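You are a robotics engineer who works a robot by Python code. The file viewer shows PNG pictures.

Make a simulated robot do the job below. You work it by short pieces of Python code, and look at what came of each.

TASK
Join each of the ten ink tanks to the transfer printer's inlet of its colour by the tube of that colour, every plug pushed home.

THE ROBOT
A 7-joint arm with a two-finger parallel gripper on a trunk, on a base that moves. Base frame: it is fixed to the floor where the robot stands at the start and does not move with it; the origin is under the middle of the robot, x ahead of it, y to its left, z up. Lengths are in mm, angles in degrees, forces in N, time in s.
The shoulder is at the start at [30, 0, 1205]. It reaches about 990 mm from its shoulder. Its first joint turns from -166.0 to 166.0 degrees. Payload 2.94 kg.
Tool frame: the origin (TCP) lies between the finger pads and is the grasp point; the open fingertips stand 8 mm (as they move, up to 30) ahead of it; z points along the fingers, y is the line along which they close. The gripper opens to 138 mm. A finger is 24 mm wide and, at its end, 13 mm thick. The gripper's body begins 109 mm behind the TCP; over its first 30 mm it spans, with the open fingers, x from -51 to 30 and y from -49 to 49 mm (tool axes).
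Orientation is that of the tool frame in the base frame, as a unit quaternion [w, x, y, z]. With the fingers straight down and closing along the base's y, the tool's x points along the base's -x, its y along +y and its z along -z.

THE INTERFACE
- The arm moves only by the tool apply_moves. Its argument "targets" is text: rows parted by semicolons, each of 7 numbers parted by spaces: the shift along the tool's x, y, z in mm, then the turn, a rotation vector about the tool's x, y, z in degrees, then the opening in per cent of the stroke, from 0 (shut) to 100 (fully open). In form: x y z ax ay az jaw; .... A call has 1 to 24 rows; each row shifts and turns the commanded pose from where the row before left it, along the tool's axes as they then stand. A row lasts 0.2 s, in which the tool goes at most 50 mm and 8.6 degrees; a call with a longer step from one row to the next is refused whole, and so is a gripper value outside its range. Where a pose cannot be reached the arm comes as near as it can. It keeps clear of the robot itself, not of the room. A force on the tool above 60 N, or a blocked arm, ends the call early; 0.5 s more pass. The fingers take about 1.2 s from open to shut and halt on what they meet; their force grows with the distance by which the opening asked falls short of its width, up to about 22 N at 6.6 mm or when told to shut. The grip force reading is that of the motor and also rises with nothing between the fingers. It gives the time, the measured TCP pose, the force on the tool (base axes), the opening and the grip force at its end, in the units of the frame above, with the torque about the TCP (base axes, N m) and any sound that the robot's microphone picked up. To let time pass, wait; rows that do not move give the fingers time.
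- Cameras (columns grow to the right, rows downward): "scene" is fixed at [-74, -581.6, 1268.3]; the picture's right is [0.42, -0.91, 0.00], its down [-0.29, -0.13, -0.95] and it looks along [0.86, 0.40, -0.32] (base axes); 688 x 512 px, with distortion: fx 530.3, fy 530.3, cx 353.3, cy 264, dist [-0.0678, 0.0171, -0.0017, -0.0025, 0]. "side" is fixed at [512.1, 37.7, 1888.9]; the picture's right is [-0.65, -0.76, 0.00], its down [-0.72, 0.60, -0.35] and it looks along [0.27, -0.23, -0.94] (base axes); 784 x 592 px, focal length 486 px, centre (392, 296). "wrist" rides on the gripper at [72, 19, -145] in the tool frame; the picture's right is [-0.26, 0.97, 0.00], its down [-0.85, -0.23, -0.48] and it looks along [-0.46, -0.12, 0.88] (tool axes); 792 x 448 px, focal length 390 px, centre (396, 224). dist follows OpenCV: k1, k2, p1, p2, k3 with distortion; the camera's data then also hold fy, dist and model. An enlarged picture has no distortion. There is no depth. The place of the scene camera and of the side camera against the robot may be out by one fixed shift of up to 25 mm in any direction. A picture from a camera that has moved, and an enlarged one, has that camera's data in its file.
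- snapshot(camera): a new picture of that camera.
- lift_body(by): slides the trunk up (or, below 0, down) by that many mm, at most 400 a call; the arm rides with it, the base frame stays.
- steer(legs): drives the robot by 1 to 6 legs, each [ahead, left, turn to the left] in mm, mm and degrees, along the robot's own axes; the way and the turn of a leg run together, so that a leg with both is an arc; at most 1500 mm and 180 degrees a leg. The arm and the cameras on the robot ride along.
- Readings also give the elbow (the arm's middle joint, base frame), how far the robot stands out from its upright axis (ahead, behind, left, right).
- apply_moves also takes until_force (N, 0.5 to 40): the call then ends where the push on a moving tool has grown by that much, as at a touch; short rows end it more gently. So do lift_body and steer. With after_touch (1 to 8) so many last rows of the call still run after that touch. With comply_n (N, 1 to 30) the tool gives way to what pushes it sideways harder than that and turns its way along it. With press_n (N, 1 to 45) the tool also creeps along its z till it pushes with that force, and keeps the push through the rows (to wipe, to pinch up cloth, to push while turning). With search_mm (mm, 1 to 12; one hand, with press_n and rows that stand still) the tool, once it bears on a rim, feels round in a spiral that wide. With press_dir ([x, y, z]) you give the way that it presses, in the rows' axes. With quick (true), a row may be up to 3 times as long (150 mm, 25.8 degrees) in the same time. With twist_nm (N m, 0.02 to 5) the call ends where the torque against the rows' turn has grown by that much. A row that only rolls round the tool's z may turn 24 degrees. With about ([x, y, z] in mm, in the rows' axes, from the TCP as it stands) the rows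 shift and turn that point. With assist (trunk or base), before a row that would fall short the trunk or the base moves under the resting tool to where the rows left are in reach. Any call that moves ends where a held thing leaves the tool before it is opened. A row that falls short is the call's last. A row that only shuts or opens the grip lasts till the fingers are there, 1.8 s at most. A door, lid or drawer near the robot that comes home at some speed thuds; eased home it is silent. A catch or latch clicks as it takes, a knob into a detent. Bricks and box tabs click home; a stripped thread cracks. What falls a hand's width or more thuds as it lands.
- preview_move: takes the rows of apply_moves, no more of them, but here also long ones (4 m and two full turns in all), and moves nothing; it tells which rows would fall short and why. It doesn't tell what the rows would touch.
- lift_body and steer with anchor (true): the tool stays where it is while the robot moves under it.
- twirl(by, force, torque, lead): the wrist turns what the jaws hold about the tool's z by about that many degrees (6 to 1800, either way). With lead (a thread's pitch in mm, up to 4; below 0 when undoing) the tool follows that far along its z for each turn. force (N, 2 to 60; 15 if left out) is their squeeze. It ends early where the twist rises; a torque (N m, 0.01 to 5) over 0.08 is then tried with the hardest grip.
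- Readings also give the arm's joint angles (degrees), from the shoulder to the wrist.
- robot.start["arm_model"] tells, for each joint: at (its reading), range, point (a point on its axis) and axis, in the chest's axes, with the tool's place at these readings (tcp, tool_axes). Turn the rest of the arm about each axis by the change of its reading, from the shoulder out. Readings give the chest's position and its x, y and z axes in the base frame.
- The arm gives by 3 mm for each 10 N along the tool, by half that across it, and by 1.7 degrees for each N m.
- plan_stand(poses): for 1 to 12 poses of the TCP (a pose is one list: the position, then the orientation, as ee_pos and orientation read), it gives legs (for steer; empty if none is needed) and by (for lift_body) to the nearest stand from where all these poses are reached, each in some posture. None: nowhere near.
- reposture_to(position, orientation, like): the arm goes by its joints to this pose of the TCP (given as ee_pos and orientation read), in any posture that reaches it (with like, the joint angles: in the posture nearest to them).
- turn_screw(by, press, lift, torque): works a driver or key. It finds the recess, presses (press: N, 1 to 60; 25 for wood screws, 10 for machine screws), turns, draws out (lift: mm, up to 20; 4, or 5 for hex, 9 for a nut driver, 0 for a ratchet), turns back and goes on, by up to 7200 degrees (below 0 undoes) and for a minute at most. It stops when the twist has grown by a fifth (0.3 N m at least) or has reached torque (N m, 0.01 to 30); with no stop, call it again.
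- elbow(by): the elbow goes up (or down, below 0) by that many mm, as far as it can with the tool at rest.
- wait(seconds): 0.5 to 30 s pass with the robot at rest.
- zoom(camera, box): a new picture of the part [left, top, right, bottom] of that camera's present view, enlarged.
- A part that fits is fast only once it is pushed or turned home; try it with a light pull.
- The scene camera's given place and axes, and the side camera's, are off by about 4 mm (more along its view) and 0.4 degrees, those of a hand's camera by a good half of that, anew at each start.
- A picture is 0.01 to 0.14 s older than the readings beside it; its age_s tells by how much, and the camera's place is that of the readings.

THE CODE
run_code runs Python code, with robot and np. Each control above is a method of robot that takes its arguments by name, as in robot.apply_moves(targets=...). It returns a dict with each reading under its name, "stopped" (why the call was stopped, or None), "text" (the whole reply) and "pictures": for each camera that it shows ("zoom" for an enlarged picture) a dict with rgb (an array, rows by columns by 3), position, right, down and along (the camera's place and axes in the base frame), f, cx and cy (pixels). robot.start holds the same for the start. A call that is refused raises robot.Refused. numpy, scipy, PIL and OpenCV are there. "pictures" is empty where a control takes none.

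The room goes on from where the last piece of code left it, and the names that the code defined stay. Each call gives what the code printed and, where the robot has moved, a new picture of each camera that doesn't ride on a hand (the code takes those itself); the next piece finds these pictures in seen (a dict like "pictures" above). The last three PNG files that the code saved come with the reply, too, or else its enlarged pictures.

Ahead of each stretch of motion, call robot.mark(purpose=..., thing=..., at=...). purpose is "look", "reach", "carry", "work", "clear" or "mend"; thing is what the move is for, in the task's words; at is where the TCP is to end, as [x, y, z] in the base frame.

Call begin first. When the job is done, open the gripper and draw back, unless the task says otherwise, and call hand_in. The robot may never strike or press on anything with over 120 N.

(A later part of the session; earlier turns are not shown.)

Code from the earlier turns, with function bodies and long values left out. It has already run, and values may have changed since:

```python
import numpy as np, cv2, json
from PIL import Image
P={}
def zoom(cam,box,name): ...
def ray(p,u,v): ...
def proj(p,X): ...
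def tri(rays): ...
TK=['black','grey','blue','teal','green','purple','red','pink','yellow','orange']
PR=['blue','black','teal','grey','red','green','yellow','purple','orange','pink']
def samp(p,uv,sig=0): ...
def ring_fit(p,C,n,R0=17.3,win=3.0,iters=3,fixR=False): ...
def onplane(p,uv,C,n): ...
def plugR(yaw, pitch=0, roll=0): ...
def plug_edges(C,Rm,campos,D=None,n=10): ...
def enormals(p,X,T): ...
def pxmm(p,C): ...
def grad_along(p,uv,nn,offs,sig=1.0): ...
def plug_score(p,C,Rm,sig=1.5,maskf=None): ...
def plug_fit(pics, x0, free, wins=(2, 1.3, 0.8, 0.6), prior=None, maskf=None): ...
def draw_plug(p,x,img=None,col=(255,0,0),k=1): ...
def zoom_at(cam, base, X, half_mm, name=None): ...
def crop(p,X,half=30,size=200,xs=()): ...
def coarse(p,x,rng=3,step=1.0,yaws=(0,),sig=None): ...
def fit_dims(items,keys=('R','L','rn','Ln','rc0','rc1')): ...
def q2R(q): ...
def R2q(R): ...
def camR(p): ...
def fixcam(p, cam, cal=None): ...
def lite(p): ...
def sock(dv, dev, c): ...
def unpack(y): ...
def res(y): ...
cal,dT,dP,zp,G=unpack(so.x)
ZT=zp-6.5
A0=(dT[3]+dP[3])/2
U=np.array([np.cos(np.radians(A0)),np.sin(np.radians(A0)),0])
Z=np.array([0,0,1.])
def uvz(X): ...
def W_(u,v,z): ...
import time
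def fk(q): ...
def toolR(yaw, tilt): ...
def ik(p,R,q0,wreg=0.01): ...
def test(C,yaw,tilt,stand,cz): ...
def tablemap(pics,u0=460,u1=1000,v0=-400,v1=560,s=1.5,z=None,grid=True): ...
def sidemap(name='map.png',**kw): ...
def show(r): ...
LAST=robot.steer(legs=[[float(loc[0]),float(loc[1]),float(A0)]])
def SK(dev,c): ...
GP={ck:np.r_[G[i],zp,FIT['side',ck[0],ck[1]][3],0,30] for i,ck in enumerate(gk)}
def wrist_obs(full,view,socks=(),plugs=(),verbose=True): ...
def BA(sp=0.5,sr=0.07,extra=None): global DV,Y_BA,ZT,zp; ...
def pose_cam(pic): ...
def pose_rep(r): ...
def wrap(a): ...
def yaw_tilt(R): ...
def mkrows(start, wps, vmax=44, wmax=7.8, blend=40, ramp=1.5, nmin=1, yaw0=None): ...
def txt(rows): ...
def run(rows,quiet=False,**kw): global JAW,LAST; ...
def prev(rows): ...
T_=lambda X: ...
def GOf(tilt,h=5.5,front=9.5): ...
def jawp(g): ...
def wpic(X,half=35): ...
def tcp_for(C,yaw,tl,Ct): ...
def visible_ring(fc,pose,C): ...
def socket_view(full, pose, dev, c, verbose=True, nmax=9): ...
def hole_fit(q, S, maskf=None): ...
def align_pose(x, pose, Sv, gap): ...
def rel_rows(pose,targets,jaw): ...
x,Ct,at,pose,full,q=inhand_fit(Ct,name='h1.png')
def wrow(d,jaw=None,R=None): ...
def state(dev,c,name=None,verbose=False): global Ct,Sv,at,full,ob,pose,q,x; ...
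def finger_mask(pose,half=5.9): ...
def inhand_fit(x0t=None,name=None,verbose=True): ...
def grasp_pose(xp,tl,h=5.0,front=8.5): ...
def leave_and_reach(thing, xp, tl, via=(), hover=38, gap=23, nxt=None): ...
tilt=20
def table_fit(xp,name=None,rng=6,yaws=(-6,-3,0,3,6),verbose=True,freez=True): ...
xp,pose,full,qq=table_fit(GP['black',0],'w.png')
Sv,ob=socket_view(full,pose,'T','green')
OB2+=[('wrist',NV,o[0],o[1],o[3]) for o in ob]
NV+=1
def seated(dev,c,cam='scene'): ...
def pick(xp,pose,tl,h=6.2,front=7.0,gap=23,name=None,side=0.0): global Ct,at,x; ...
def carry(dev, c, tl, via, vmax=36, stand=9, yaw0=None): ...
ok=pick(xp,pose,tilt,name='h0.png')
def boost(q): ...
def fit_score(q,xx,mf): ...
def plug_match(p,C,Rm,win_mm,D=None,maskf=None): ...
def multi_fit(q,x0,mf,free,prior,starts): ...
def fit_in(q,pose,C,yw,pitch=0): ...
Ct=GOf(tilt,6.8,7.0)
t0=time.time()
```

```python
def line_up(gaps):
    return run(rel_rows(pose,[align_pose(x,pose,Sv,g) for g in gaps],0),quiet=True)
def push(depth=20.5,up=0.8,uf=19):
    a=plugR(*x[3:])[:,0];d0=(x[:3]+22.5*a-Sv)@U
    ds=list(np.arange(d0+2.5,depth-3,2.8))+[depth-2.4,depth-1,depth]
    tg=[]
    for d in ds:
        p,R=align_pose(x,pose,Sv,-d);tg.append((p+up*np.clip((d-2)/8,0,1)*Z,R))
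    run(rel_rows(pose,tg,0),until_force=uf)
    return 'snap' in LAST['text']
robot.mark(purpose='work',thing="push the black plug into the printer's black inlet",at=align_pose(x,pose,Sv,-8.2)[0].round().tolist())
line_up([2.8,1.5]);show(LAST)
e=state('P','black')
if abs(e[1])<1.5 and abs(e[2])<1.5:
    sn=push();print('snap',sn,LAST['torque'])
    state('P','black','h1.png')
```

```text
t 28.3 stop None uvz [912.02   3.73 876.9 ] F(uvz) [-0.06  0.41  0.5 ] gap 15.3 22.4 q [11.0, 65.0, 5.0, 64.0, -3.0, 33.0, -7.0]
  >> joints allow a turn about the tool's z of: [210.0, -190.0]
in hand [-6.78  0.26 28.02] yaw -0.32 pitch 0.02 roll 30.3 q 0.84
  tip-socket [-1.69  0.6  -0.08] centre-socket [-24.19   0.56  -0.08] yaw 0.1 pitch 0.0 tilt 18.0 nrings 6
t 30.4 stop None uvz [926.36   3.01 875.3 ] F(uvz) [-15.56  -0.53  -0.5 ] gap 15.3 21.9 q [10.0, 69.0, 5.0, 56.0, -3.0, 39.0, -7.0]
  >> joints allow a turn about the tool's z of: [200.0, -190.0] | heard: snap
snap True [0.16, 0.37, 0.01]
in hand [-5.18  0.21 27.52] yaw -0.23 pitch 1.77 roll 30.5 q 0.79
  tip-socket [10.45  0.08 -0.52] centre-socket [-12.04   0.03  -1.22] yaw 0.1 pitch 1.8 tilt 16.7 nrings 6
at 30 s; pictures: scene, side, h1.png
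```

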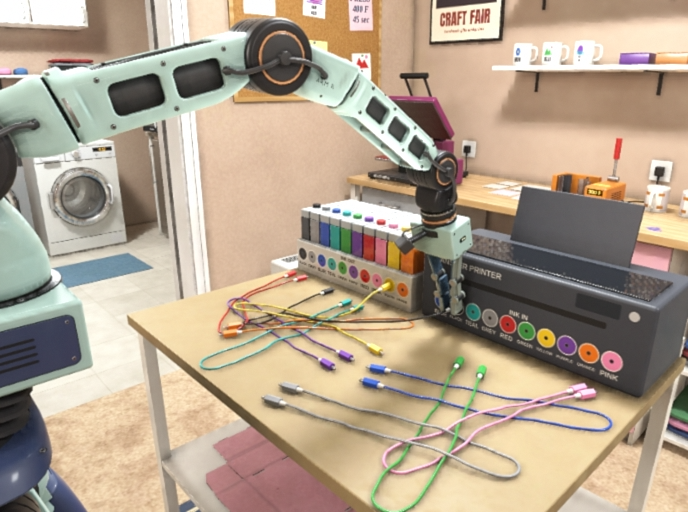

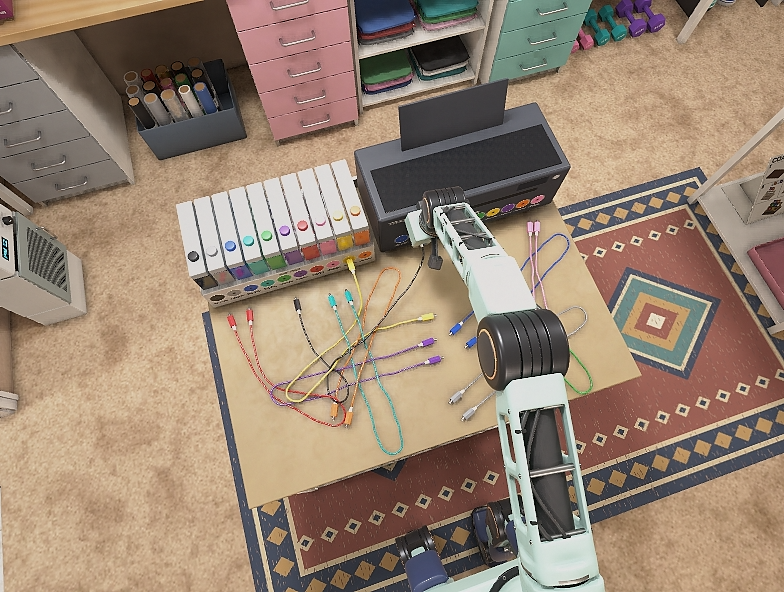

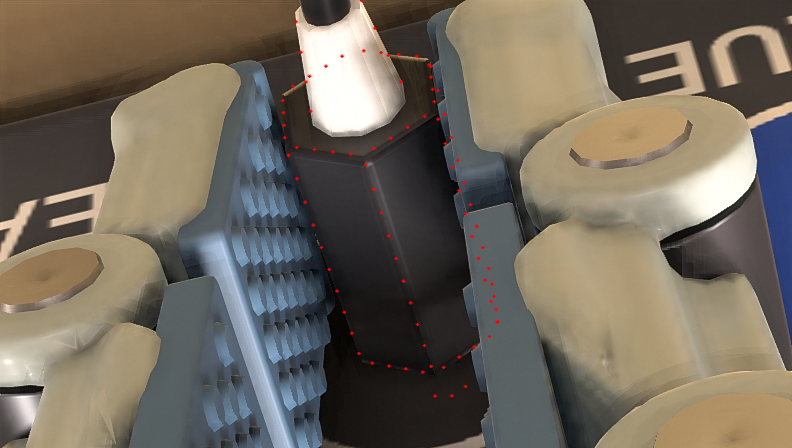

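```python
def pull(c,dev):
    f=-uvz(LAST['wrist_force'])[0];d=(max(f,0)+6)*0.5
    p0=pose_rep(LAST)[0]
    robot.mark(purpose='work',thing='light pull on the %s plug to check it holds'%c,at=(p0-2*U).round().tolist())
    run([wrow(-d*k*U) for k in(0.3,0.4,0.3,0,0)])
    return uvz(LAST['wrist_force'])[0]
pull('black','P');state('P','black')
MP=sidemap(s=1.3)
```

```text
t 31.5 stop None uvz [925.55   2.35 875.  ] F(uvz) [ 5.33 -0.09 -3.4 ] gap 15.3 22.4 q [10.0, 67.0, 5.0, 60.0, -3.0, 35.0, -7.0]
  >> mean force: [4.26, -1.51, -3.17] | joints allow a turn about the tool's z of: [210.0, -190.0]
in hand [-4.94  0.18 27.73] yaw -0.25 pitch 1.71 roll 30.3 q 0.84
  tip-socket [10.61  0.05 -0.61] centre-socket [-11.88  -0.    -1.28] yaw 0.1 pitch 1.7 tilt 18.3 nrings 6
at 32 s; pictures: scene, side, map.png
```

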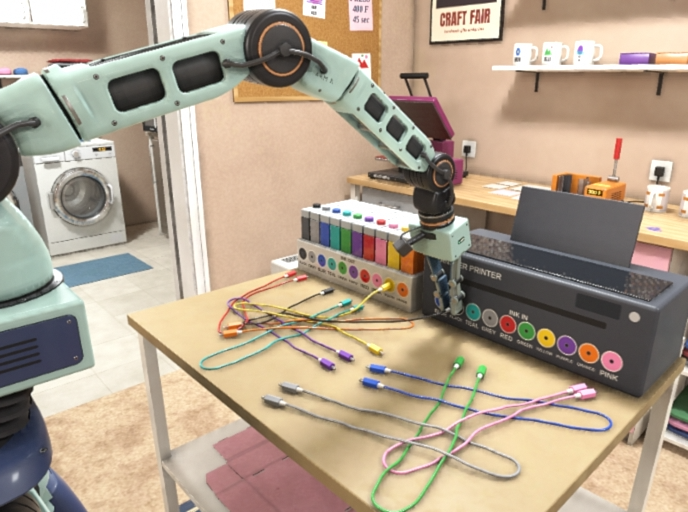

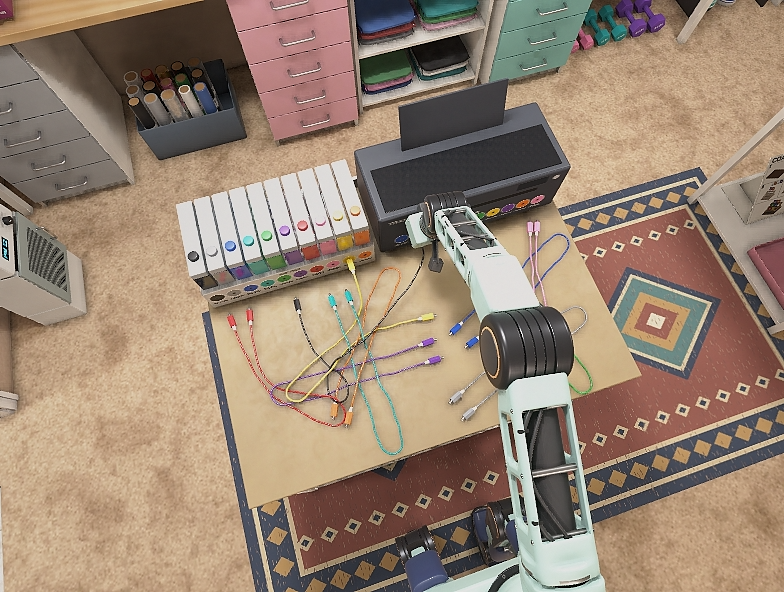

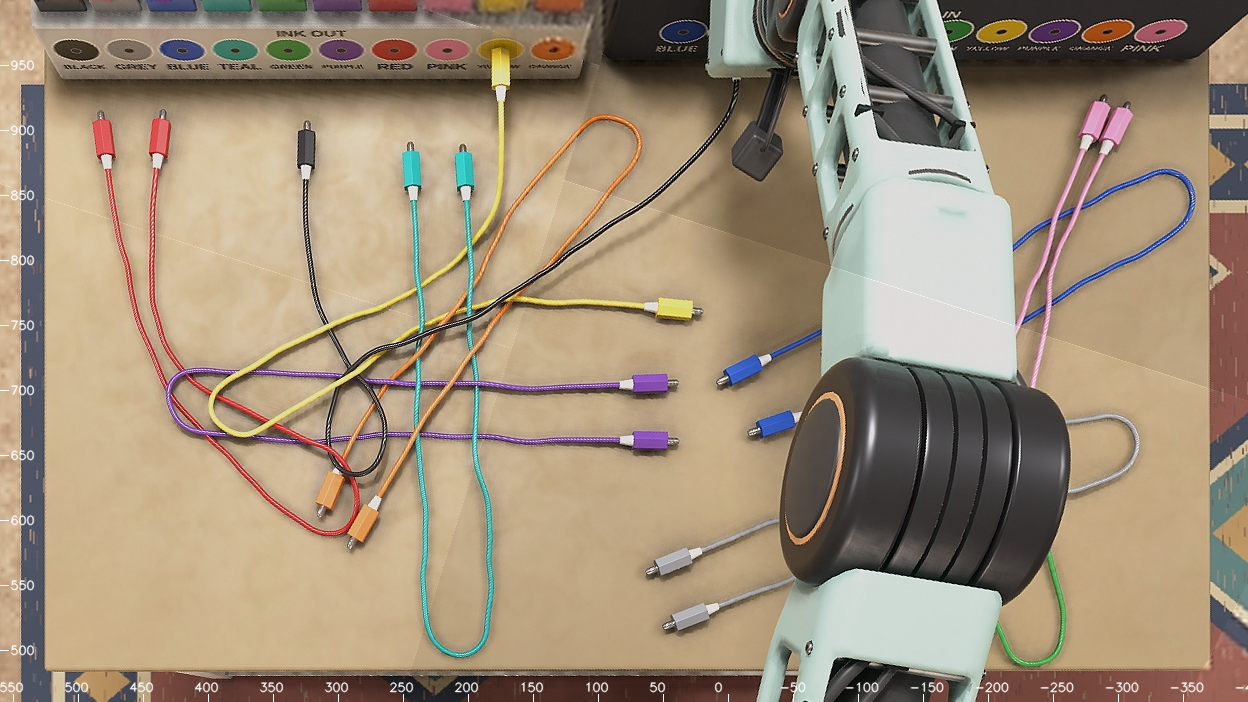

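```python
def localmap(u0,u1,v0,v1,name='loc.png',s=None):
    s=s or min(1000/(v1-v0),760/(u1-u0))
    fc=fixcam(P['side0'],'side');pics=[fixcam(robot.snapshot(camera='side')['pictures']['side'],'side')]
    nu=int(np.ceil((u1-u0)/150));nv=int(np.ceil((v1-v0)/190))
    for i in range(nu):
        for j in range(nv):
            pics.append(fixcam(zoom_at('side',fc,W_(u0+(i+.5)*(u1-u0)/nu,v0+(j+.5)*(v1-v0)/nv,ZT),115),'side'))
    Image.fromarray(tablemap(pics,u0,u1,v0,v1,s)).save(name)
localmap(570,830,140,460)
z=zoom_at('scene',fixcam(P['scene0'],'scene'),W_(680,310,ZT),70);Image.fromarray(z['rgb']).save('s.png')
```

```text
at 32 s; pictures: loc.png, s.png
```

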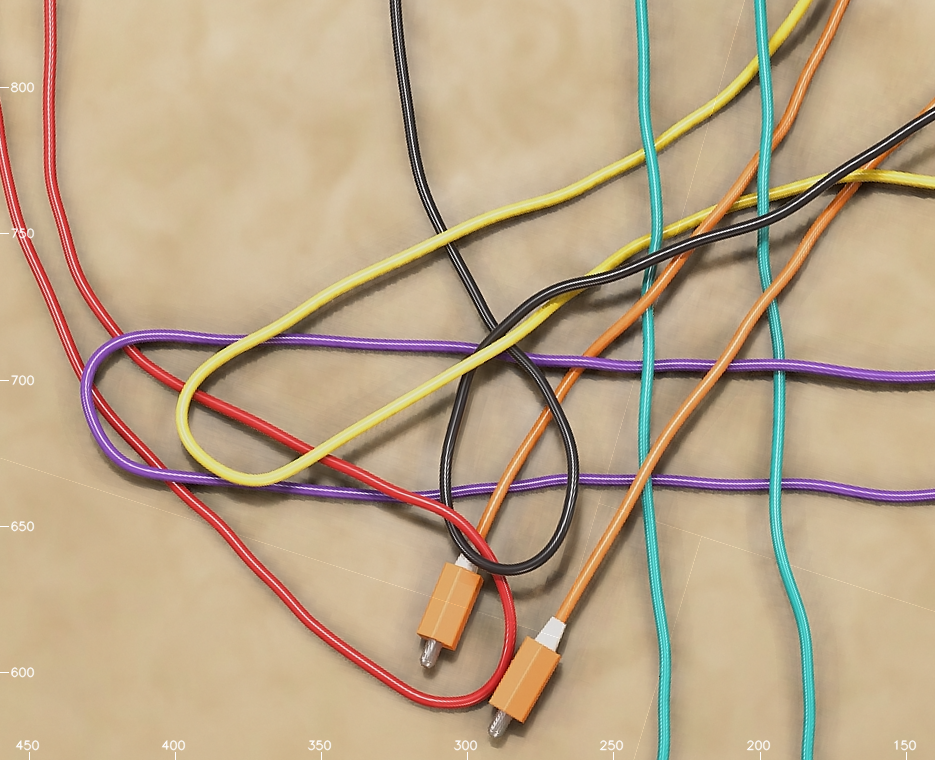

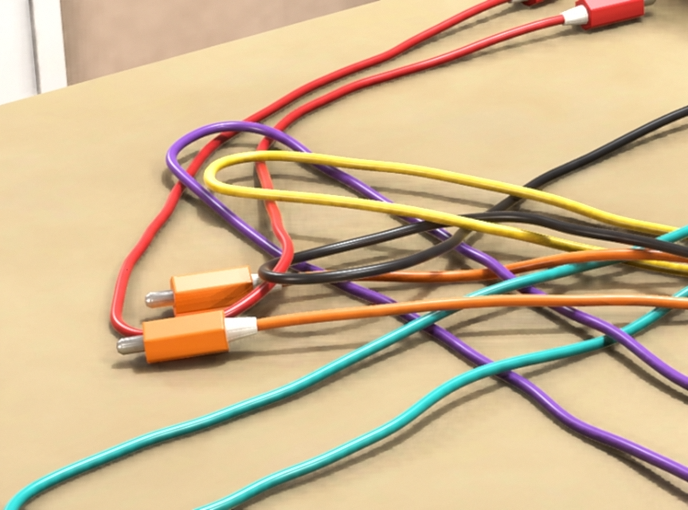

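```python
def locate(u,v,yaw,cam='side',rng=8,yaws=range(-12,13,3),tile=None):
    x0=np.r_[W_(u,v,zp),A0+yaw,0,30]
    z=fixcam(zoom_at(cam,fixcam(P[cam+'0'],cam),x0[:3],50),cam)
    x=coarse(z,x0,rng,0.75,yaws);d=plugR(x[3])[:,0]
    x,qq=multi_fit(z,x,None,[0,1,3,5],[3,3,1,5,1,6],[np.r_[a*d,0,0,0] for a in(-1.5,0,1.5)])
    print('located',uvz(x[:3]),'yaw',round(wrap(x[3]-A0),1),'roll',round(x[5]),'q',round(qq,2))
    if tile is not None: tile.append(crop(z,x[:3],40,300,[x]))
    return x
def finish_insert(dev,c,name='h1.png'):
    where=c+' ink tank outlet' if dev=='T' else "printer's "+c+' inlet'
    e=state(dev,c)
    if len(ob)<2 or abs(e[1])>6 or abs(e[2])>6 or abs(x[4])>5 or abs(x[3]-A0)>5 or fit_score(boost(q),x,finger_mask(pose))<0.62:
        Image.fromarray(draw_plug(q,x)).save(name);print('CHECK before push');return False
    robot.mark(purpose='work',thing='push the %s plug into the %s'%(c,where),at=align_pose(x,pose,Sv,-9)[0].round().tolist())
    g0=-e[0];line_up([g0-(g0-1.5)*k for k in(0.45,0.85,1)])
    e=state(dev,c)
    if abs(e[1])>1.5 or abs(e[2])>1.5: Image.fromarray(draw_plug(q,x)).save(name);print('CHECK at mouth');return False
    sn=push();e=state(dev,c,name)
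    if not sn: print('NO SNAP');return False
    f=pull(c,dev);print('pull holds',round(f,1));return f>3
xp=locate(868,243,0);tilt=24
leave_and_reach('black tube plug',xp,tilt,via=[(W_(850,120,925),A0,22,jawp(23))],nxt='teal tube plug')
xp,pose,full,qq=table_fit(xp,'w.png')
Image.fromarray(np.hstack(seated('P','black')+seated('P','black','side'))).save('s.png')
```

```text
located [867.01 243.07 808.02] yaw 3.4 roll 31 q 0.74
t 34.8 stop None uvz [853.09 243.79 872.6 ] F(uvz) [-0.13 -0.48 -0.4 ] gap 22.6 0.0 q [-19.0, 57.0, -6.0, 85.0, -2.0, 15.0, 16.0]
  >> joints allow a turn about the tool's z of: [210.0, -240.0]
plug at [865.64 242.43 807.9 ] moved [-1.38 -0.64 -0.12] yaw 3.5 pitch -0.7 roll 29.9 q 0.87
P black scene centre-socket [-13.98  -0.12   0.49] yaw -1.0 pitch 0.4 roll 30.2 q 0.6
P black side centre-socket [-13.     0.2   -0.04] yaw -0.7 pitch -3.3 roll 30.2 q 0.45
at 35 s; pictures: scene, side, w.png, s.png
```

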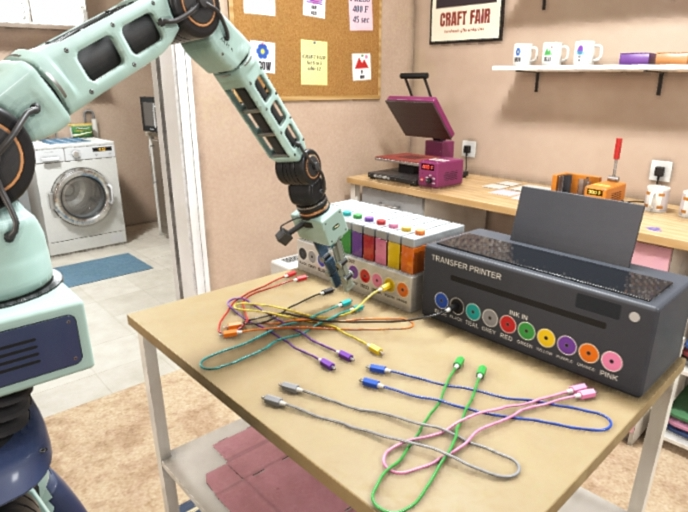

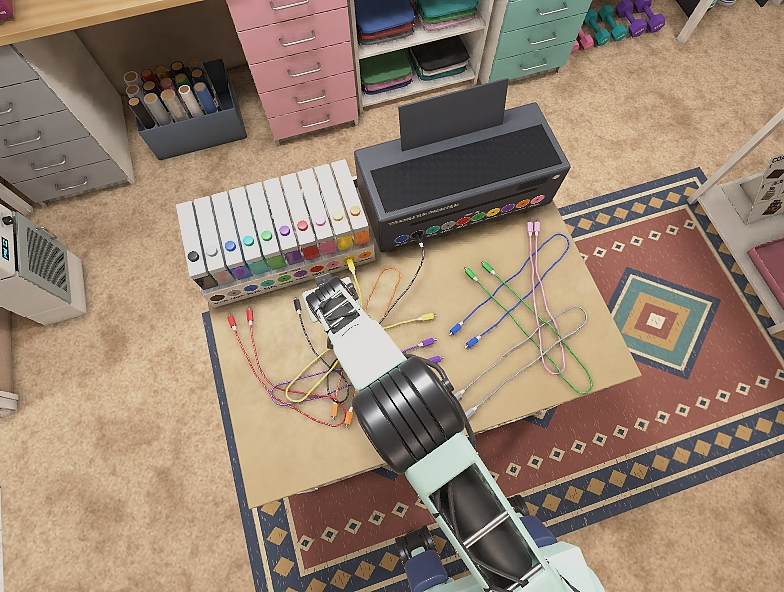

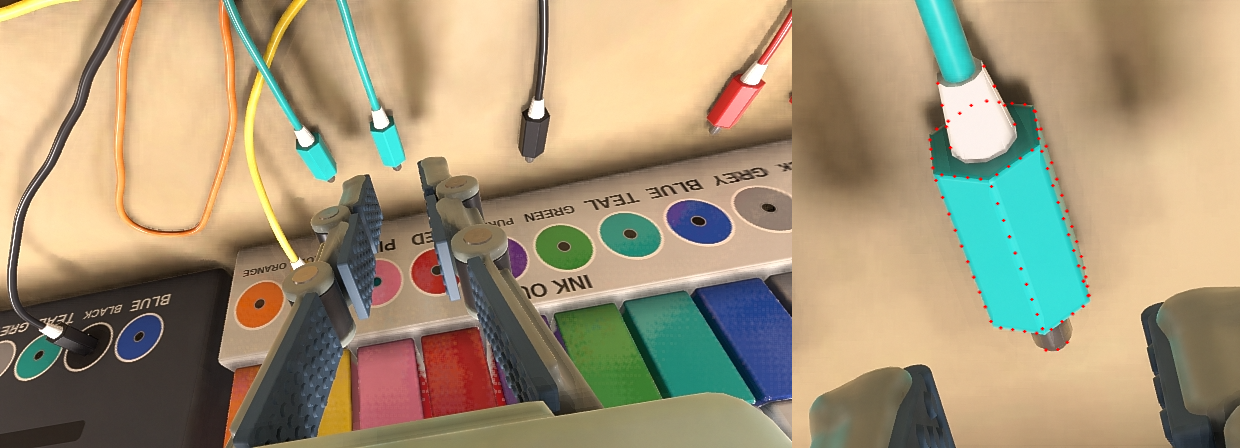

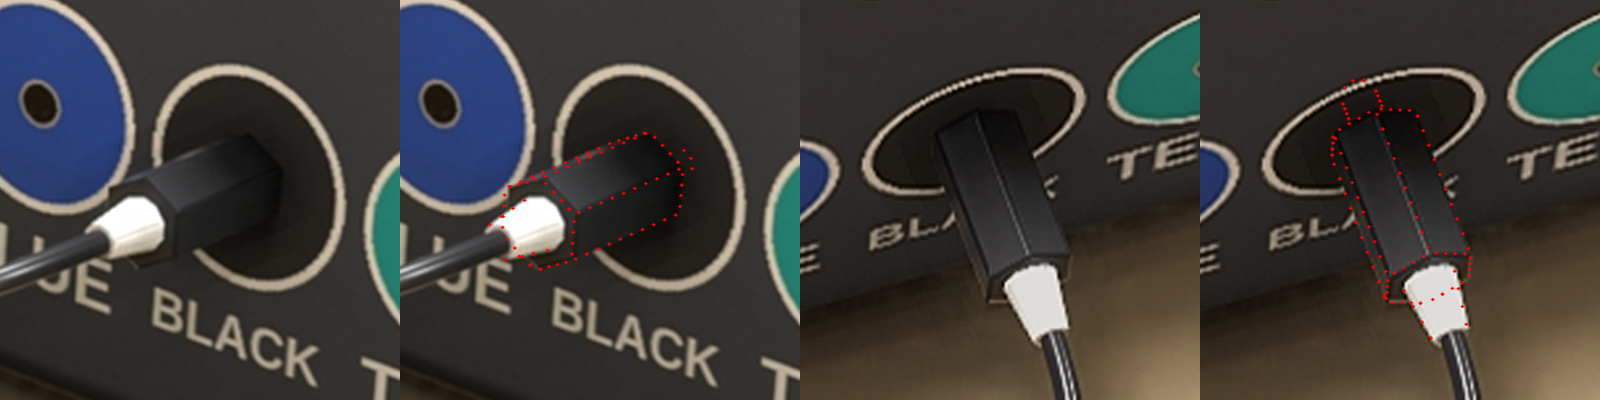

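```python
ok=pick(xp,pose,tilt,h=5.8,front=7.5)
if ok and carry('T','teal',tilt,[(866,246,845,3),(880,320,866,4),(897,368,856,0)]):
    print(finish_insert('T','teal'))
```

```text
down F [-0.08  0.19  0.2 ]
t 37.1 stop None uvz [849.45 239.49 832.2 ] F(uvz) [0.44 0.5  0.5 ] gap 15.3 21.9 q [-19.0, 61.0, -6.0, 85.0, -2.0, 11.0, 16.0]
  >> mean force: [0.13, -0.05, -0.1] | joints allow a turn about the tool's z of: [210.0, -240.0]
in hand [-3.27  0.84 27.89] yaw 1.08 pitch -1.36 roll 31.1 q 0.86
  h 6.3 front 8.0
t 39.0 stop None uvz [896.21 372.69 877.1 ] F(uvz) [ 0.32 -1.06 -0.4 ] gap 15.3 21.8 q [-32.0, 69.0, -13.0, 59.0, 0.0, 32.0, 29.0]
  >> joints allow a turn about the tool's z of: [170.0, -230.0]
in hand [-3.44  0.77 28.14] yaw 1.0 pitch -0.9 roll 31.1 q 0.83
  tip-socket [-3.93  1.08  1.77] centre-socket [-26.43   0.75   2.13] yaw 0.9 pitch -0.9 tilt 24.2 nrings 6
in hand [-3.56  0.73 28.41] yaw 0.95 pitch -0.1 roll 31.1 q 0.83
  tip-socket [-2.87 -0.1  -0.21] centre-socket [-25.37  -0.08  -0.17] yaw -0.1 pitch -0.1 tilt 25.0 nrings 6
t 42.7 stop stopped in row 10: the force on the tool changed by as much as was asked; the commanded pose now lies on the row's line, as far along as the tool got uvz [909.48 371.96 874.4 ] F(uvz) [-4.89 -1.24  3.3 ] gap 15.3 22.0 q [-31.0, 72.0, -12.0, 51.0, 1.0, 36.0, 29.0]
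  >> joints allow a turn about the tool's z of: [160.0, -230.0] | heard: snap | stopped in row 10: the force on the tool changed by as much as was asked; the commanded pose now lies on the row's line, as far along as the tool got
in hand [-4.12  0.39 28.7 ] yaw 0.57 pitch 3.92 roll 30.3 q 0.8
  tip-socket [ 9.6  -0.13  0.22] centre-socket [-12.85   0.09  -1.32] yaw -0.6 pitch 3.9 tilt 23.4 nrings 6
t 43.7 stop None uvz [909.03 371.99 874.  ] F(uvz) [ 6.79 -1.01 -0.6 ] gap 15.3 22.1 q [-31.0, 72.0, -13.0, 53.0, 1.0, 35.0, 30.0]
  >> mean force: [5.61, -3.43, 0.09] | joints allow a turn about the tool's z of: [170.0, -230.0]
pull holds 6.8
True
at 44 s; pictures: scene, side, h1.png
```

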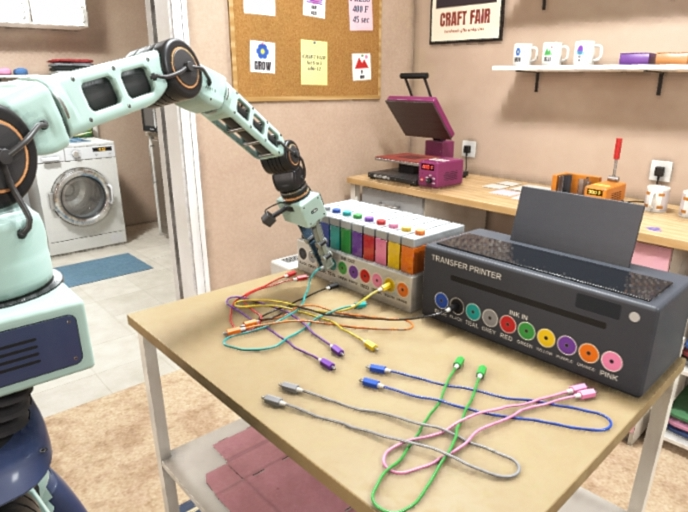

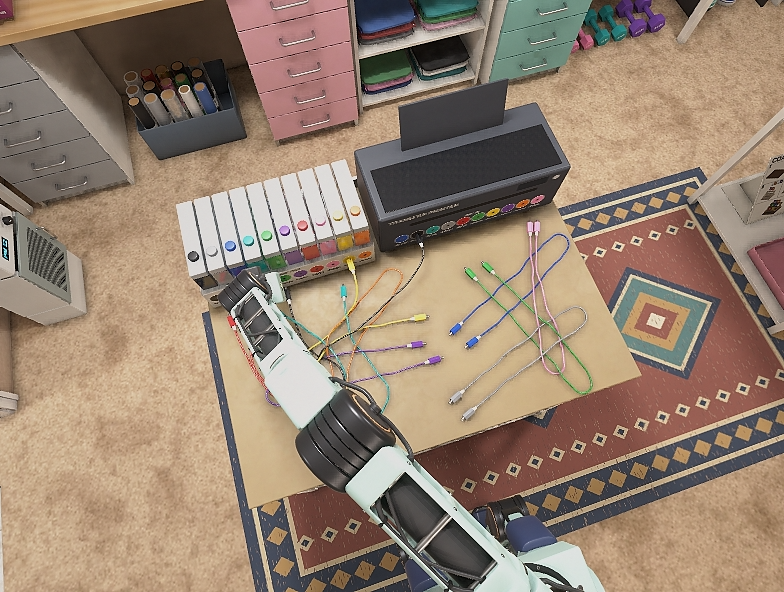

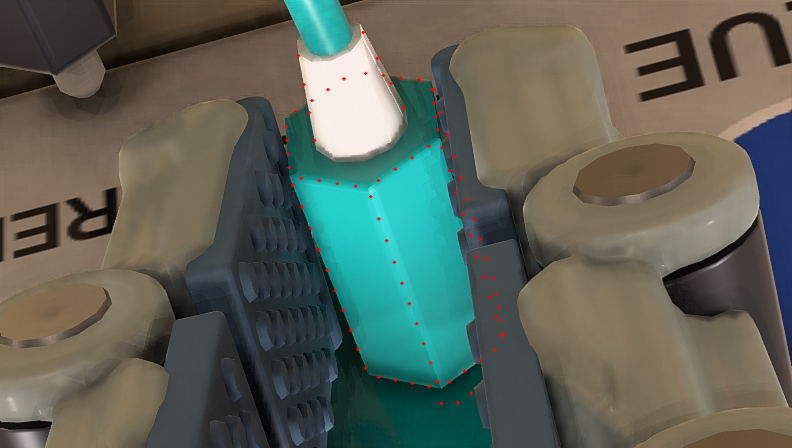

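```python
full=robot.snapshot(camera='wrist')['pictures']['wrist'];Image.fromarray(full['rgb']).save('w.png')
z=fixcam(zoom_at('scene',fixcam(P['scene0'],'scene'),W_(780,330,ZT),150),'scene');Image.fromarray(z['rgb']).save('s.png')
```

```text
at 44 s; pictures: w.png, s.png
```

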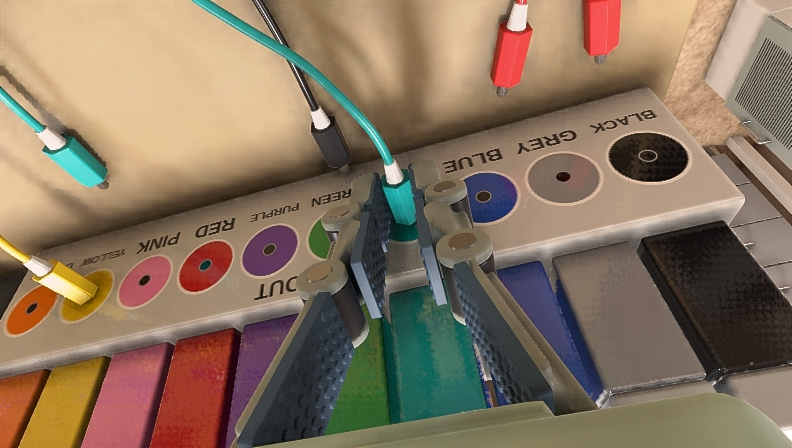

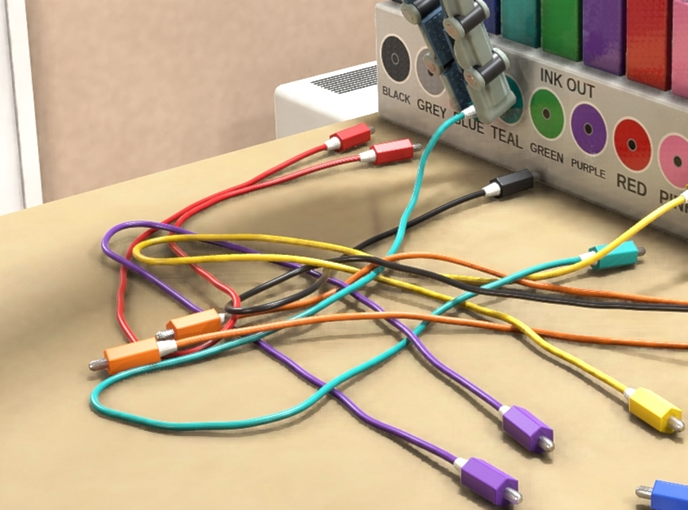

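```python
fc=fixcam(full,'wrist')
for n,uv in[('R0',(602,22)),('R1',(511,56)),('K1',(330,138)),('T1',(76,160))]: print(n,uvz(onplane(fc,uv,[0,0,zp],Z)))
c0=uvz(onplane(fc,(602,22),[0,0,zp],Z))
xp=locate(c0[0],c0[1],7,cam='scene',rng=5);tilt=27
def leave_and_reach(thing,xp,tl,via=(),hover=38,gap=23,nxt=None,back=35,up=42,high=22):
    p,R=pose_rep(LAST);y0,t0=yaw_tilt(R)
    robot.mark(purpose='clear',thing=thing,at=(p-22*U+30*Z).round().tolist())
    run([np.r_[0,0,0,0,0,0,jawp(23)]],quiet=True)
    p,R=pose_rep(LAST)
    g=grasp_pose(xp,tl,5.8,7.5);yw=A0+wrap(xp[3]-A0)
    wps=[(p-9*U+16*Z,y0,t0,jawp(23)),(p-back*U+up*Z,y0,t0,jawp(23))]+list(via)+[(g+(hover+high)*Z,yw,tl,jawp(gap)),(g+hover*Z,yw,tl,jawp(gap))]
    rows=mkrows((p,R),wps,blend=30,ramp=2);pv=prev(rows)
    if pv!='every row is in reach': print(pv);return None
    robot.mark(purpose='reach',thing=nxt,at=g.round().tolist())
    return run(rows)
leave_and_reach('teal tube plug',xp,tilt,nxt='red tube plug',back=28,up=32)
xp,pose,full,qq=table_fit(xp,'w.png')
```

```text
R0 [889.8  479.93 808.02]
R1 [893.28 439.02 808.02]
K1 [910.07 340.96 808.02]
T1 [879.21 210.87 808.02]
located [890.86 478.65 808.02] yaw 7.5 roll 29 q 0.58
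t 46.4 stop None uvz [872.69 474.35 870.9 ] F(uvz) [ 0.4  0.6 -1.2] gap 23.0 0.1 q [-40.0, 73.0, -13.0, 51.0, -1.0, 33.0, 32.0]
  >> joints allow a turn about the tool's z of: [160.0, -230.0]
plug at [888.41 479.41 810.26] moved [-2.45  0.76  2.24] yaw 7.1 pitch -1.0 roll 29.2 q 0.84
at 46 s; pictures: scene, side, w.png
```

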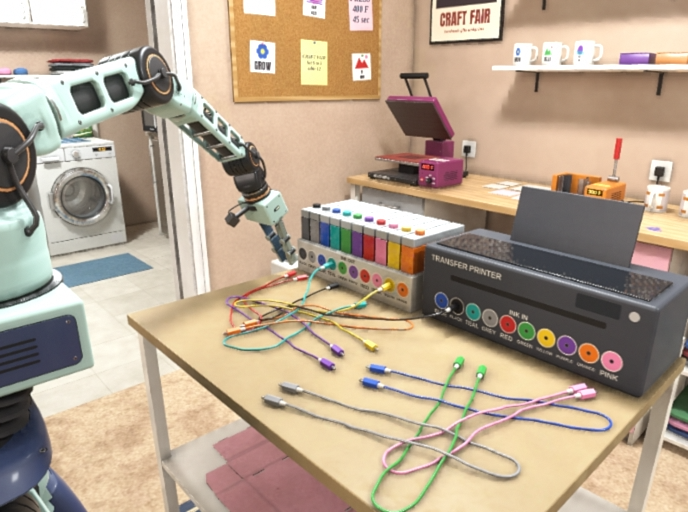

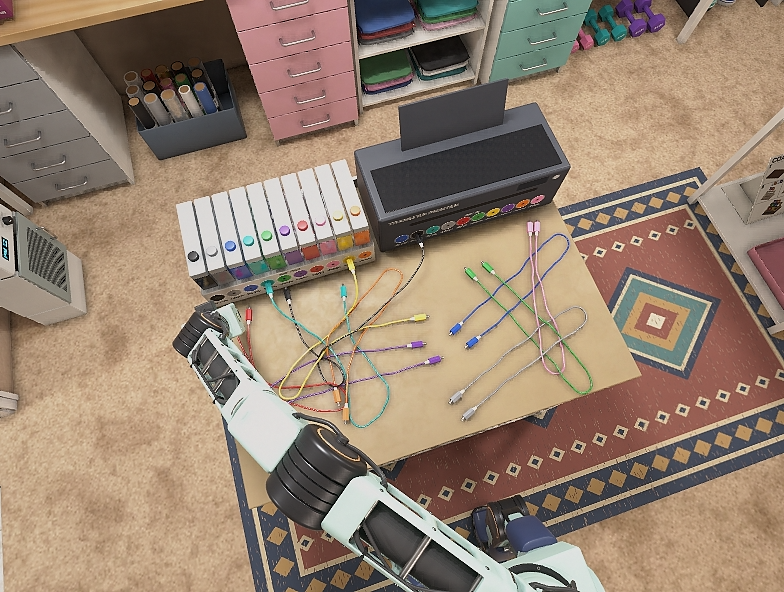

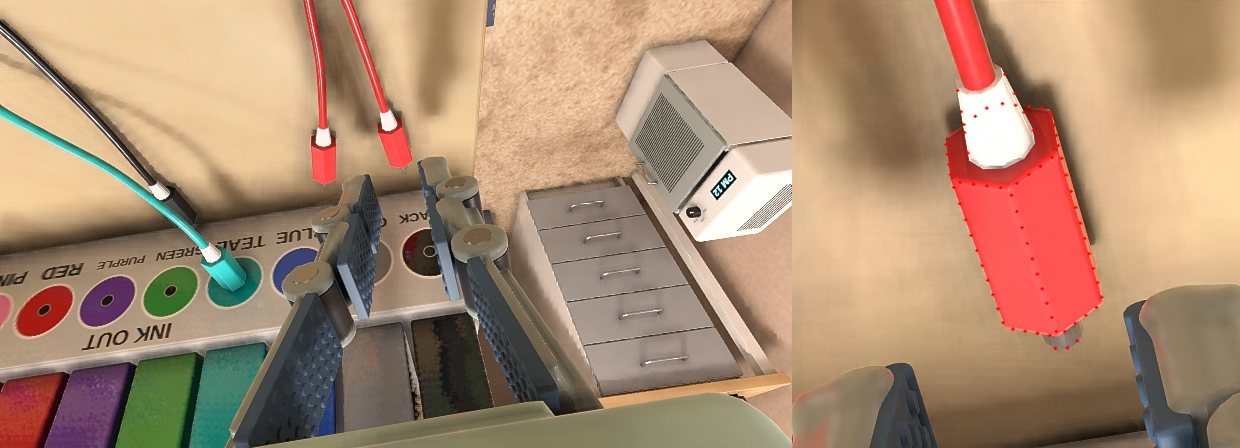

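```python
def table_fit(xp,name=None,rng=6,yaws=(-6,-3,0,3,6),verbose=True,flat=True):
    q,pose,full=wpic(xp[:3],28)
    mf=finger_mask(pose,LAST['finger_gap']/2)
    near=min([(np.linalg.norm(SK(d_,c_)-xp[:3]),d_,c_) for d_,L in(('T',TK),('P',PR)) for c_ in L])
    Sv,ob=socket_view(full,pose,near[1],near[2],verbose=False,nmax=6);sh=Sv-SK(near[1],near[2])
    x0=xp.copy()
    if flat: x0[2]=zp+(sh[2] if len(ob)>=2 else 0)
    x=coarse(q,x0,rng,0.5,yaws);d=plugR(x[3])[:,0];st=[np.r_[a*d,0,0,0] for a in(-1.5,0,1.5)]
    xf,qf=multi_fit(q,x,mf,[0,1,2,3,4,5],[3,3,1.5,3,3,6],st)
    x,qq=multi_fit(q,x,mf,[0,1,3,4,5],[3,3,1,3,1,4],st)
    if verbose: print('view shift',uvz(sh),len(ob),'| plug',uvz(x[:3]),'yaw',round(wrap(x[3]-A0),1),'pitch',round(x[4],1),'roll',round(x[5],1),'q',round(qq,2),'| free z',round(xf[2],1),'pitch',round(xf[4],1),'q',round(qf,2))
    if len(ob)<2 or qf>qq+0.1:
        if qf>qq+0.1: x,qq=xf,qf
        else: x=(x+xf)/2
    if name:
        a=draw_plug(q,x);Image.fromarray(np.hstack([full['rgb'],a[:,172:620]])).save(name)
    return x,pose,full,qq
xp,pose,full,qq=table_fit(xp)
def push(depth=19.5,up=1.8,uf=19):
    a=plugR(*x[3:])[:,0];d0=(x[:3]+22.5*a-Sv)@U
    ds=list(np.arange(d0+2.5,depth-3,2.8))+[depth-2.4,depth-1,depth]
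    tg=[]
    for d in ds:
        p,R=align_pose(x,pose,Sv,-d);tg.append((p+up*np.clip((d-1)/10,0,1)*Z,R))
    run(rel_rows(pose,tg,0),until_force=uf)
    if 'snap' not in LAST['text'] and not LAST['stopped'] and uvz(LAST['wrist_force'])[0]>-16:
        run([wrow(1.0*U)]*3,until_force=5)
    return 'snap' in LAST['text']
Image.fromarray(np.hstack(seated('T','teal')+seated('T','yellow','side'))).save('s.png')
```

```text
view shift [-0.36 -0.25  0.31] 4 | plug [890.32 479.39 808.33] yaw 7.2 pitch -0.4 roll 29.0 q 0.87 | free z 809.4 pitch -0.7 q 0.85
T teal scene centre-socket [-14.77  -1.34  -0.29] yaw -0.2 pitch 3.3 roll 29.9 q 0.57
T yellow side centre-socket [-14.38  -0.17  -0.12] yaw 0.2 pitch 1.8 roll 24.6 q 0.55
at 46 s; pictures: s.png
```

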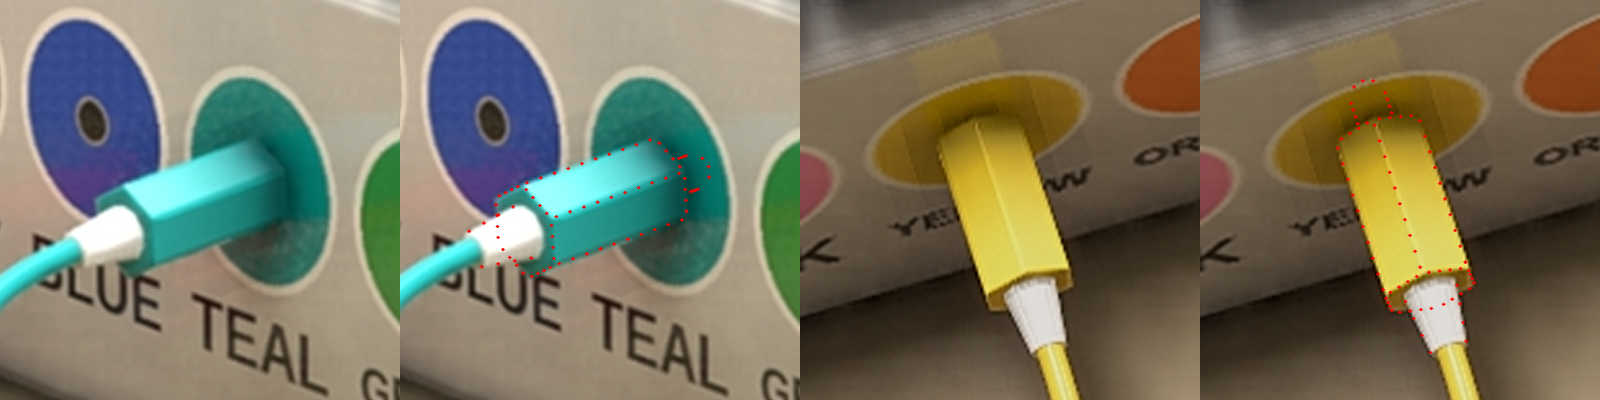

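```python
def carry(dev,c,tl,via,vmax=36,stand=12,yaw0=None):
    S=SK(dev,c);nm='%s tube plug to the %s'%(c,c+' ink tank outlet' if dev=='T' else "printer's "+c+' inlet')
    robot.mark(purpose='carry',thing=nm,at=tcp_for(S-13.5*U,A0,tl,Ct).round().tolist())
    wps=[(tcp_for(W_(*v[:3]),A0+v[3],tl,Ct),A0+v[3],tl,0) for v in via]+[(tcp_for(S-(22.5+stand)*U-1.0*Z,A0,tl,Ct),A0,tl,0)]
    rows=mkrows(pose_rep(LAST),wps,vmax=vmax,ramp=2,yaw0=yaw0);pv=prev(rows)
    if pv!='every row is in reach': print(pv);return False
    run(rows,quiet=True);show(LAST)
    return not LAST['stopped']
ok=pick(xp,pose,tilt,h=5.8,front=7.5)
if ok and carry('T','red',tilt,[(884,476,852,6),(866,400,884,0),(872,310,884,-4),(896,258,860,0)]):
    print(finish_insert('T','red'))
    Image.fromarray(robot.snapshot(camera='wrist')['pictures']['wrist']['rgb']).save('h1.png')
    MP=sidemap(s=1.3)
```

```text
down F [0.5  0.64 0.4 ]
t 48.2 stop None uvz [873.28 476.86 831.3 ] F(uvz) [ 0.16  0.39 -0.1 ] gap 15.2 21.4 q [-39.0, 78.0, -13.0, 48.0, -1.0, 31.0, 33.0]
  >> mean force: [0.05, 0.0, -0.05] | joints allow a turn about the tool's z of: [160.0, -230.0]
in hand [-2.68  0.72 26.17] yaw -0.3 pitch -0.75 roll 29.3 q 0.84
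  h 8.3 front 9.1
t 50.7 stop None uvz [891.87 254.89 872.  ] F(uvz) [ 0.   -0.54 -0.8 ] gap 15.2 22.2 q [-22.0, 61.0, -9.0, 77.0, -3.0, 16.0, 22.0]
  >> joints allow a turn about the tool's z of: [200.0, -240.0]
in hand [-3.32  0.54 27.51] yaw -0.24 pitch 0.12 roll 29.6 q 0.82
  tip-socket [-7.93  1.   -1.28] centre-socket [-30.43   1.08  -1.33] yaw -0.2 pitch 0.1 tilt 27.1 nrings 6
in hand [-3.23  0.56 27.31] yaw -0.21 pitch 0.2 roll 29.5 q 0.86
  tip-socket [-3.13  0.33 -0.14] centre-socket [-25.63   0.42  -0.22] yaw -0.2 pitch 0.2 tilt 27.2 nrings 6
t 54.1 stop None uvz [910.54 254.96 874.6 ] F(uvz) [-15.44  -0.8    1.2 ] gap 15.2 22.1 q [-20.0, 64.0, -7.0, 69.0, -3.0, 22.0, 20.0]
  >> joints allow a turn about the tool's z of: [190.0, -230.0] | heard: snap
in hand [-1.64  0.51 25.77] yaw -0.24 pitch 2.08 roll 28.5 q 0.84
  tip-socket [8.4  0.27 0.97] centre-socket [-14.09   0.26   0.15] yaw 0.0 pitch 2.1 tilt 25.5 nrings 6
t 55.2 stop None uvz [911.6 254.2 872.9] F(uvz) [ 2.52  0.17 -3.  ] gap 15.2 21.9 q [-20.0, 63.0, -8.0, 72.0, -3.0, 20.0, 20.0]
  >> mean force: [2.47, -0.22, -3.01] | joints allow a turn about the tool's z of: [200.0, -230.0]
pull holds 2.5
False
at 55 s; pictures: scene, side, h1.png, map.png
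```

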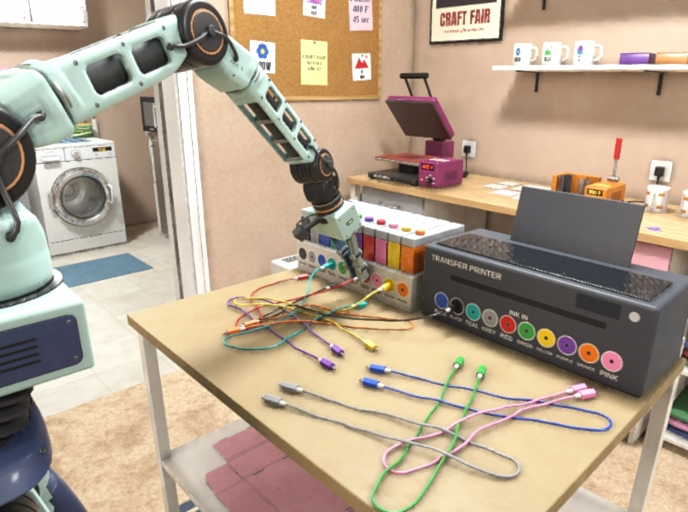

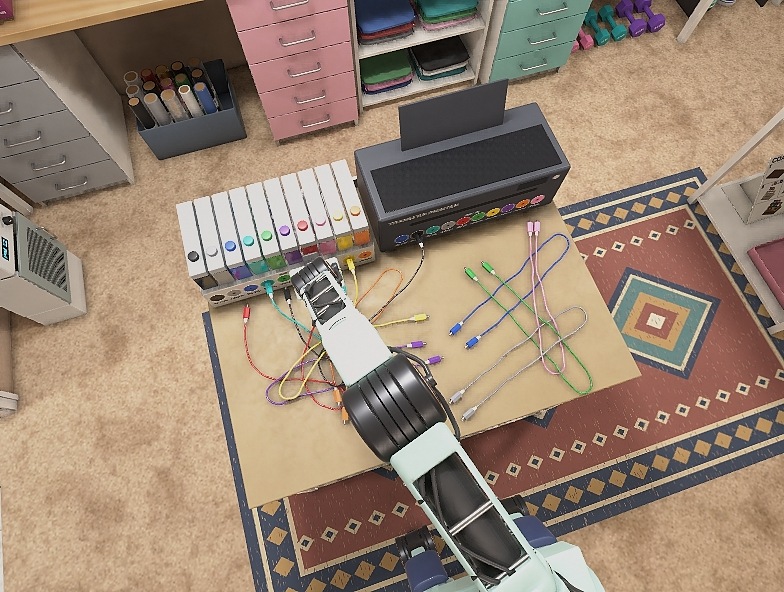

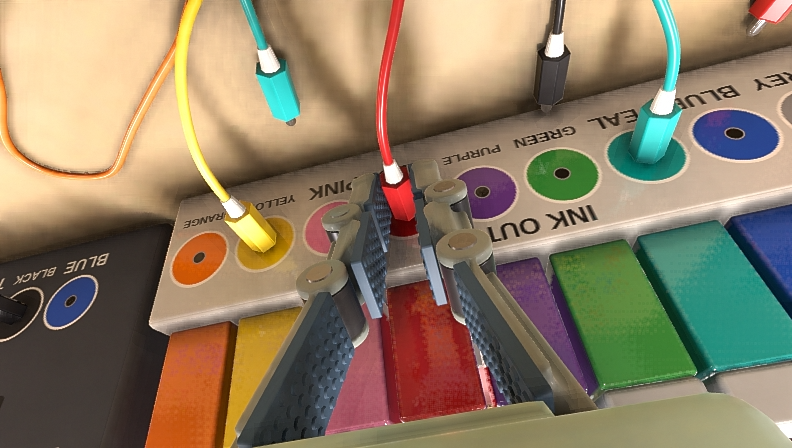

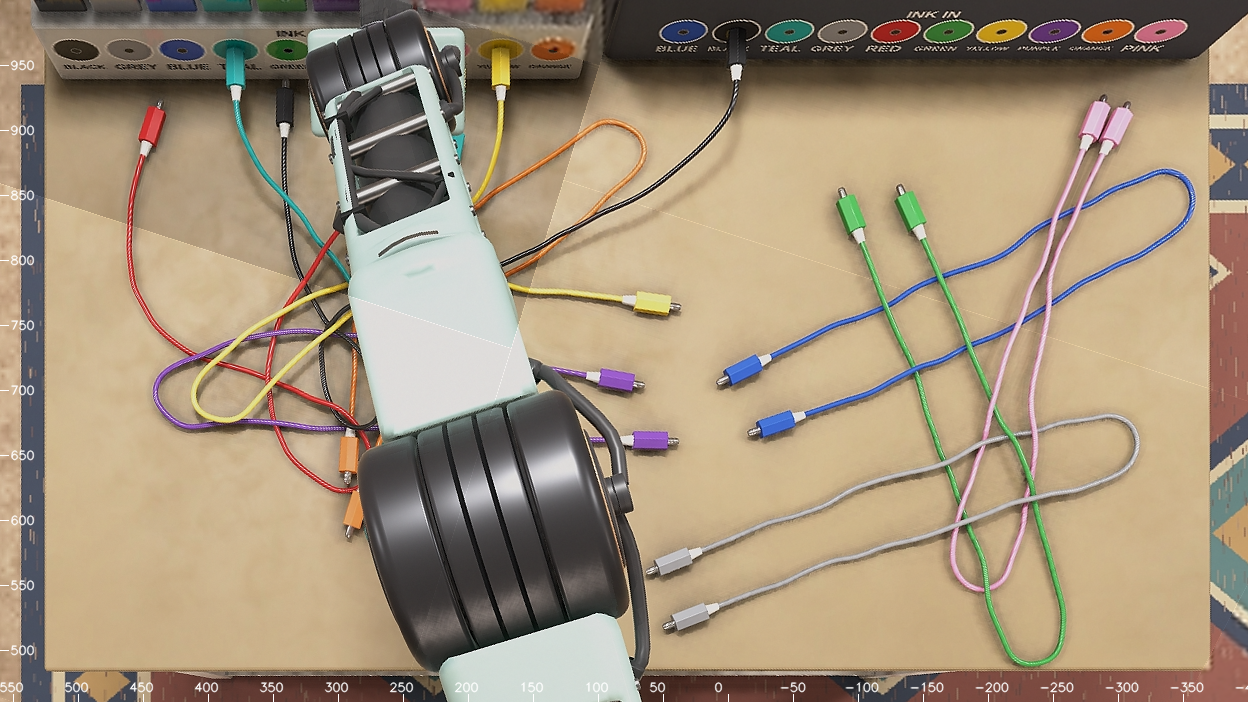

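```python
def pull(c,dev):
    f=-uvz(LAST['wrist_force'])[0];d=(max(f,0)+6)*0.58
    p0=pose_rep(LAST)[0]
    robot.mark(purpose='work',thing='light pull on the %s plug to check it holds'%c,at=(p0-2*U).round().tolist())
    run([wrow(-d*k*U) for k in(0.3,0.4,0.3,0,0)])
    return uvz(LAST['wrist_force'])[0]
run([wrow(-2.2*U),wrow(0*U),wrow(0*U)]);state('T','red')
fc=fixcam(full,'wrist')
c0=uvz(onplane(fc,(278,92),[0,0,zp],Z));print(c0)
xp,_,_,qq=table_fit(np.r_[W_(c0[0],c0[1],zp),A0+8,0,30],yaws=range(-12,13,3));tilt=20
if uvz(LAST['wrist_force'])[0]>4 and qq>0.6:
    leave_and_reach('red tube plug',xp,tilt,nxt='teal tube plug',back=25,up=34,hover=50,high=12,gap=22)
    xp,pose,full,qq=table_fit(xp,'w.png')
```

```text
t 55.9 stop None uvz [911.38 254.22 873.3 ] F(uvz) [ 5.92  0.05 -2.2 ] gap 15.2 21.9 q [-20.0, 63.0, -8.0, 72.0, -3.0, 19.0, 20.0]
  >> mean force: [5.28, -2.34, -3.71] | joints allow a turn about the tool's z of: [200.0, -230.0]
in hand [-0.77  0.6  25.44] yaw 0.03 pitch -0.77 roll 28.1 q 0.89
  tip-socket [8.07 0.35 0.95] centre-socket [-14.42   0.19   1.25] yaw 0.4 pitch -0.8 tilt 27.1 nrings 6
[882.69 209.6  808.02]
view shift [-1.56  0.02  0.66] 6 | plug [881.16 210.27 808.68] yaw -6.9 pitch -1.4 roll 24.4 q 0.44 | free z 808.2 pitch -1.3 q 0.46
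at 56 s; pictures: scene, side, 366_zoom.png, 367_zoom.png, 368_zoom.png
```

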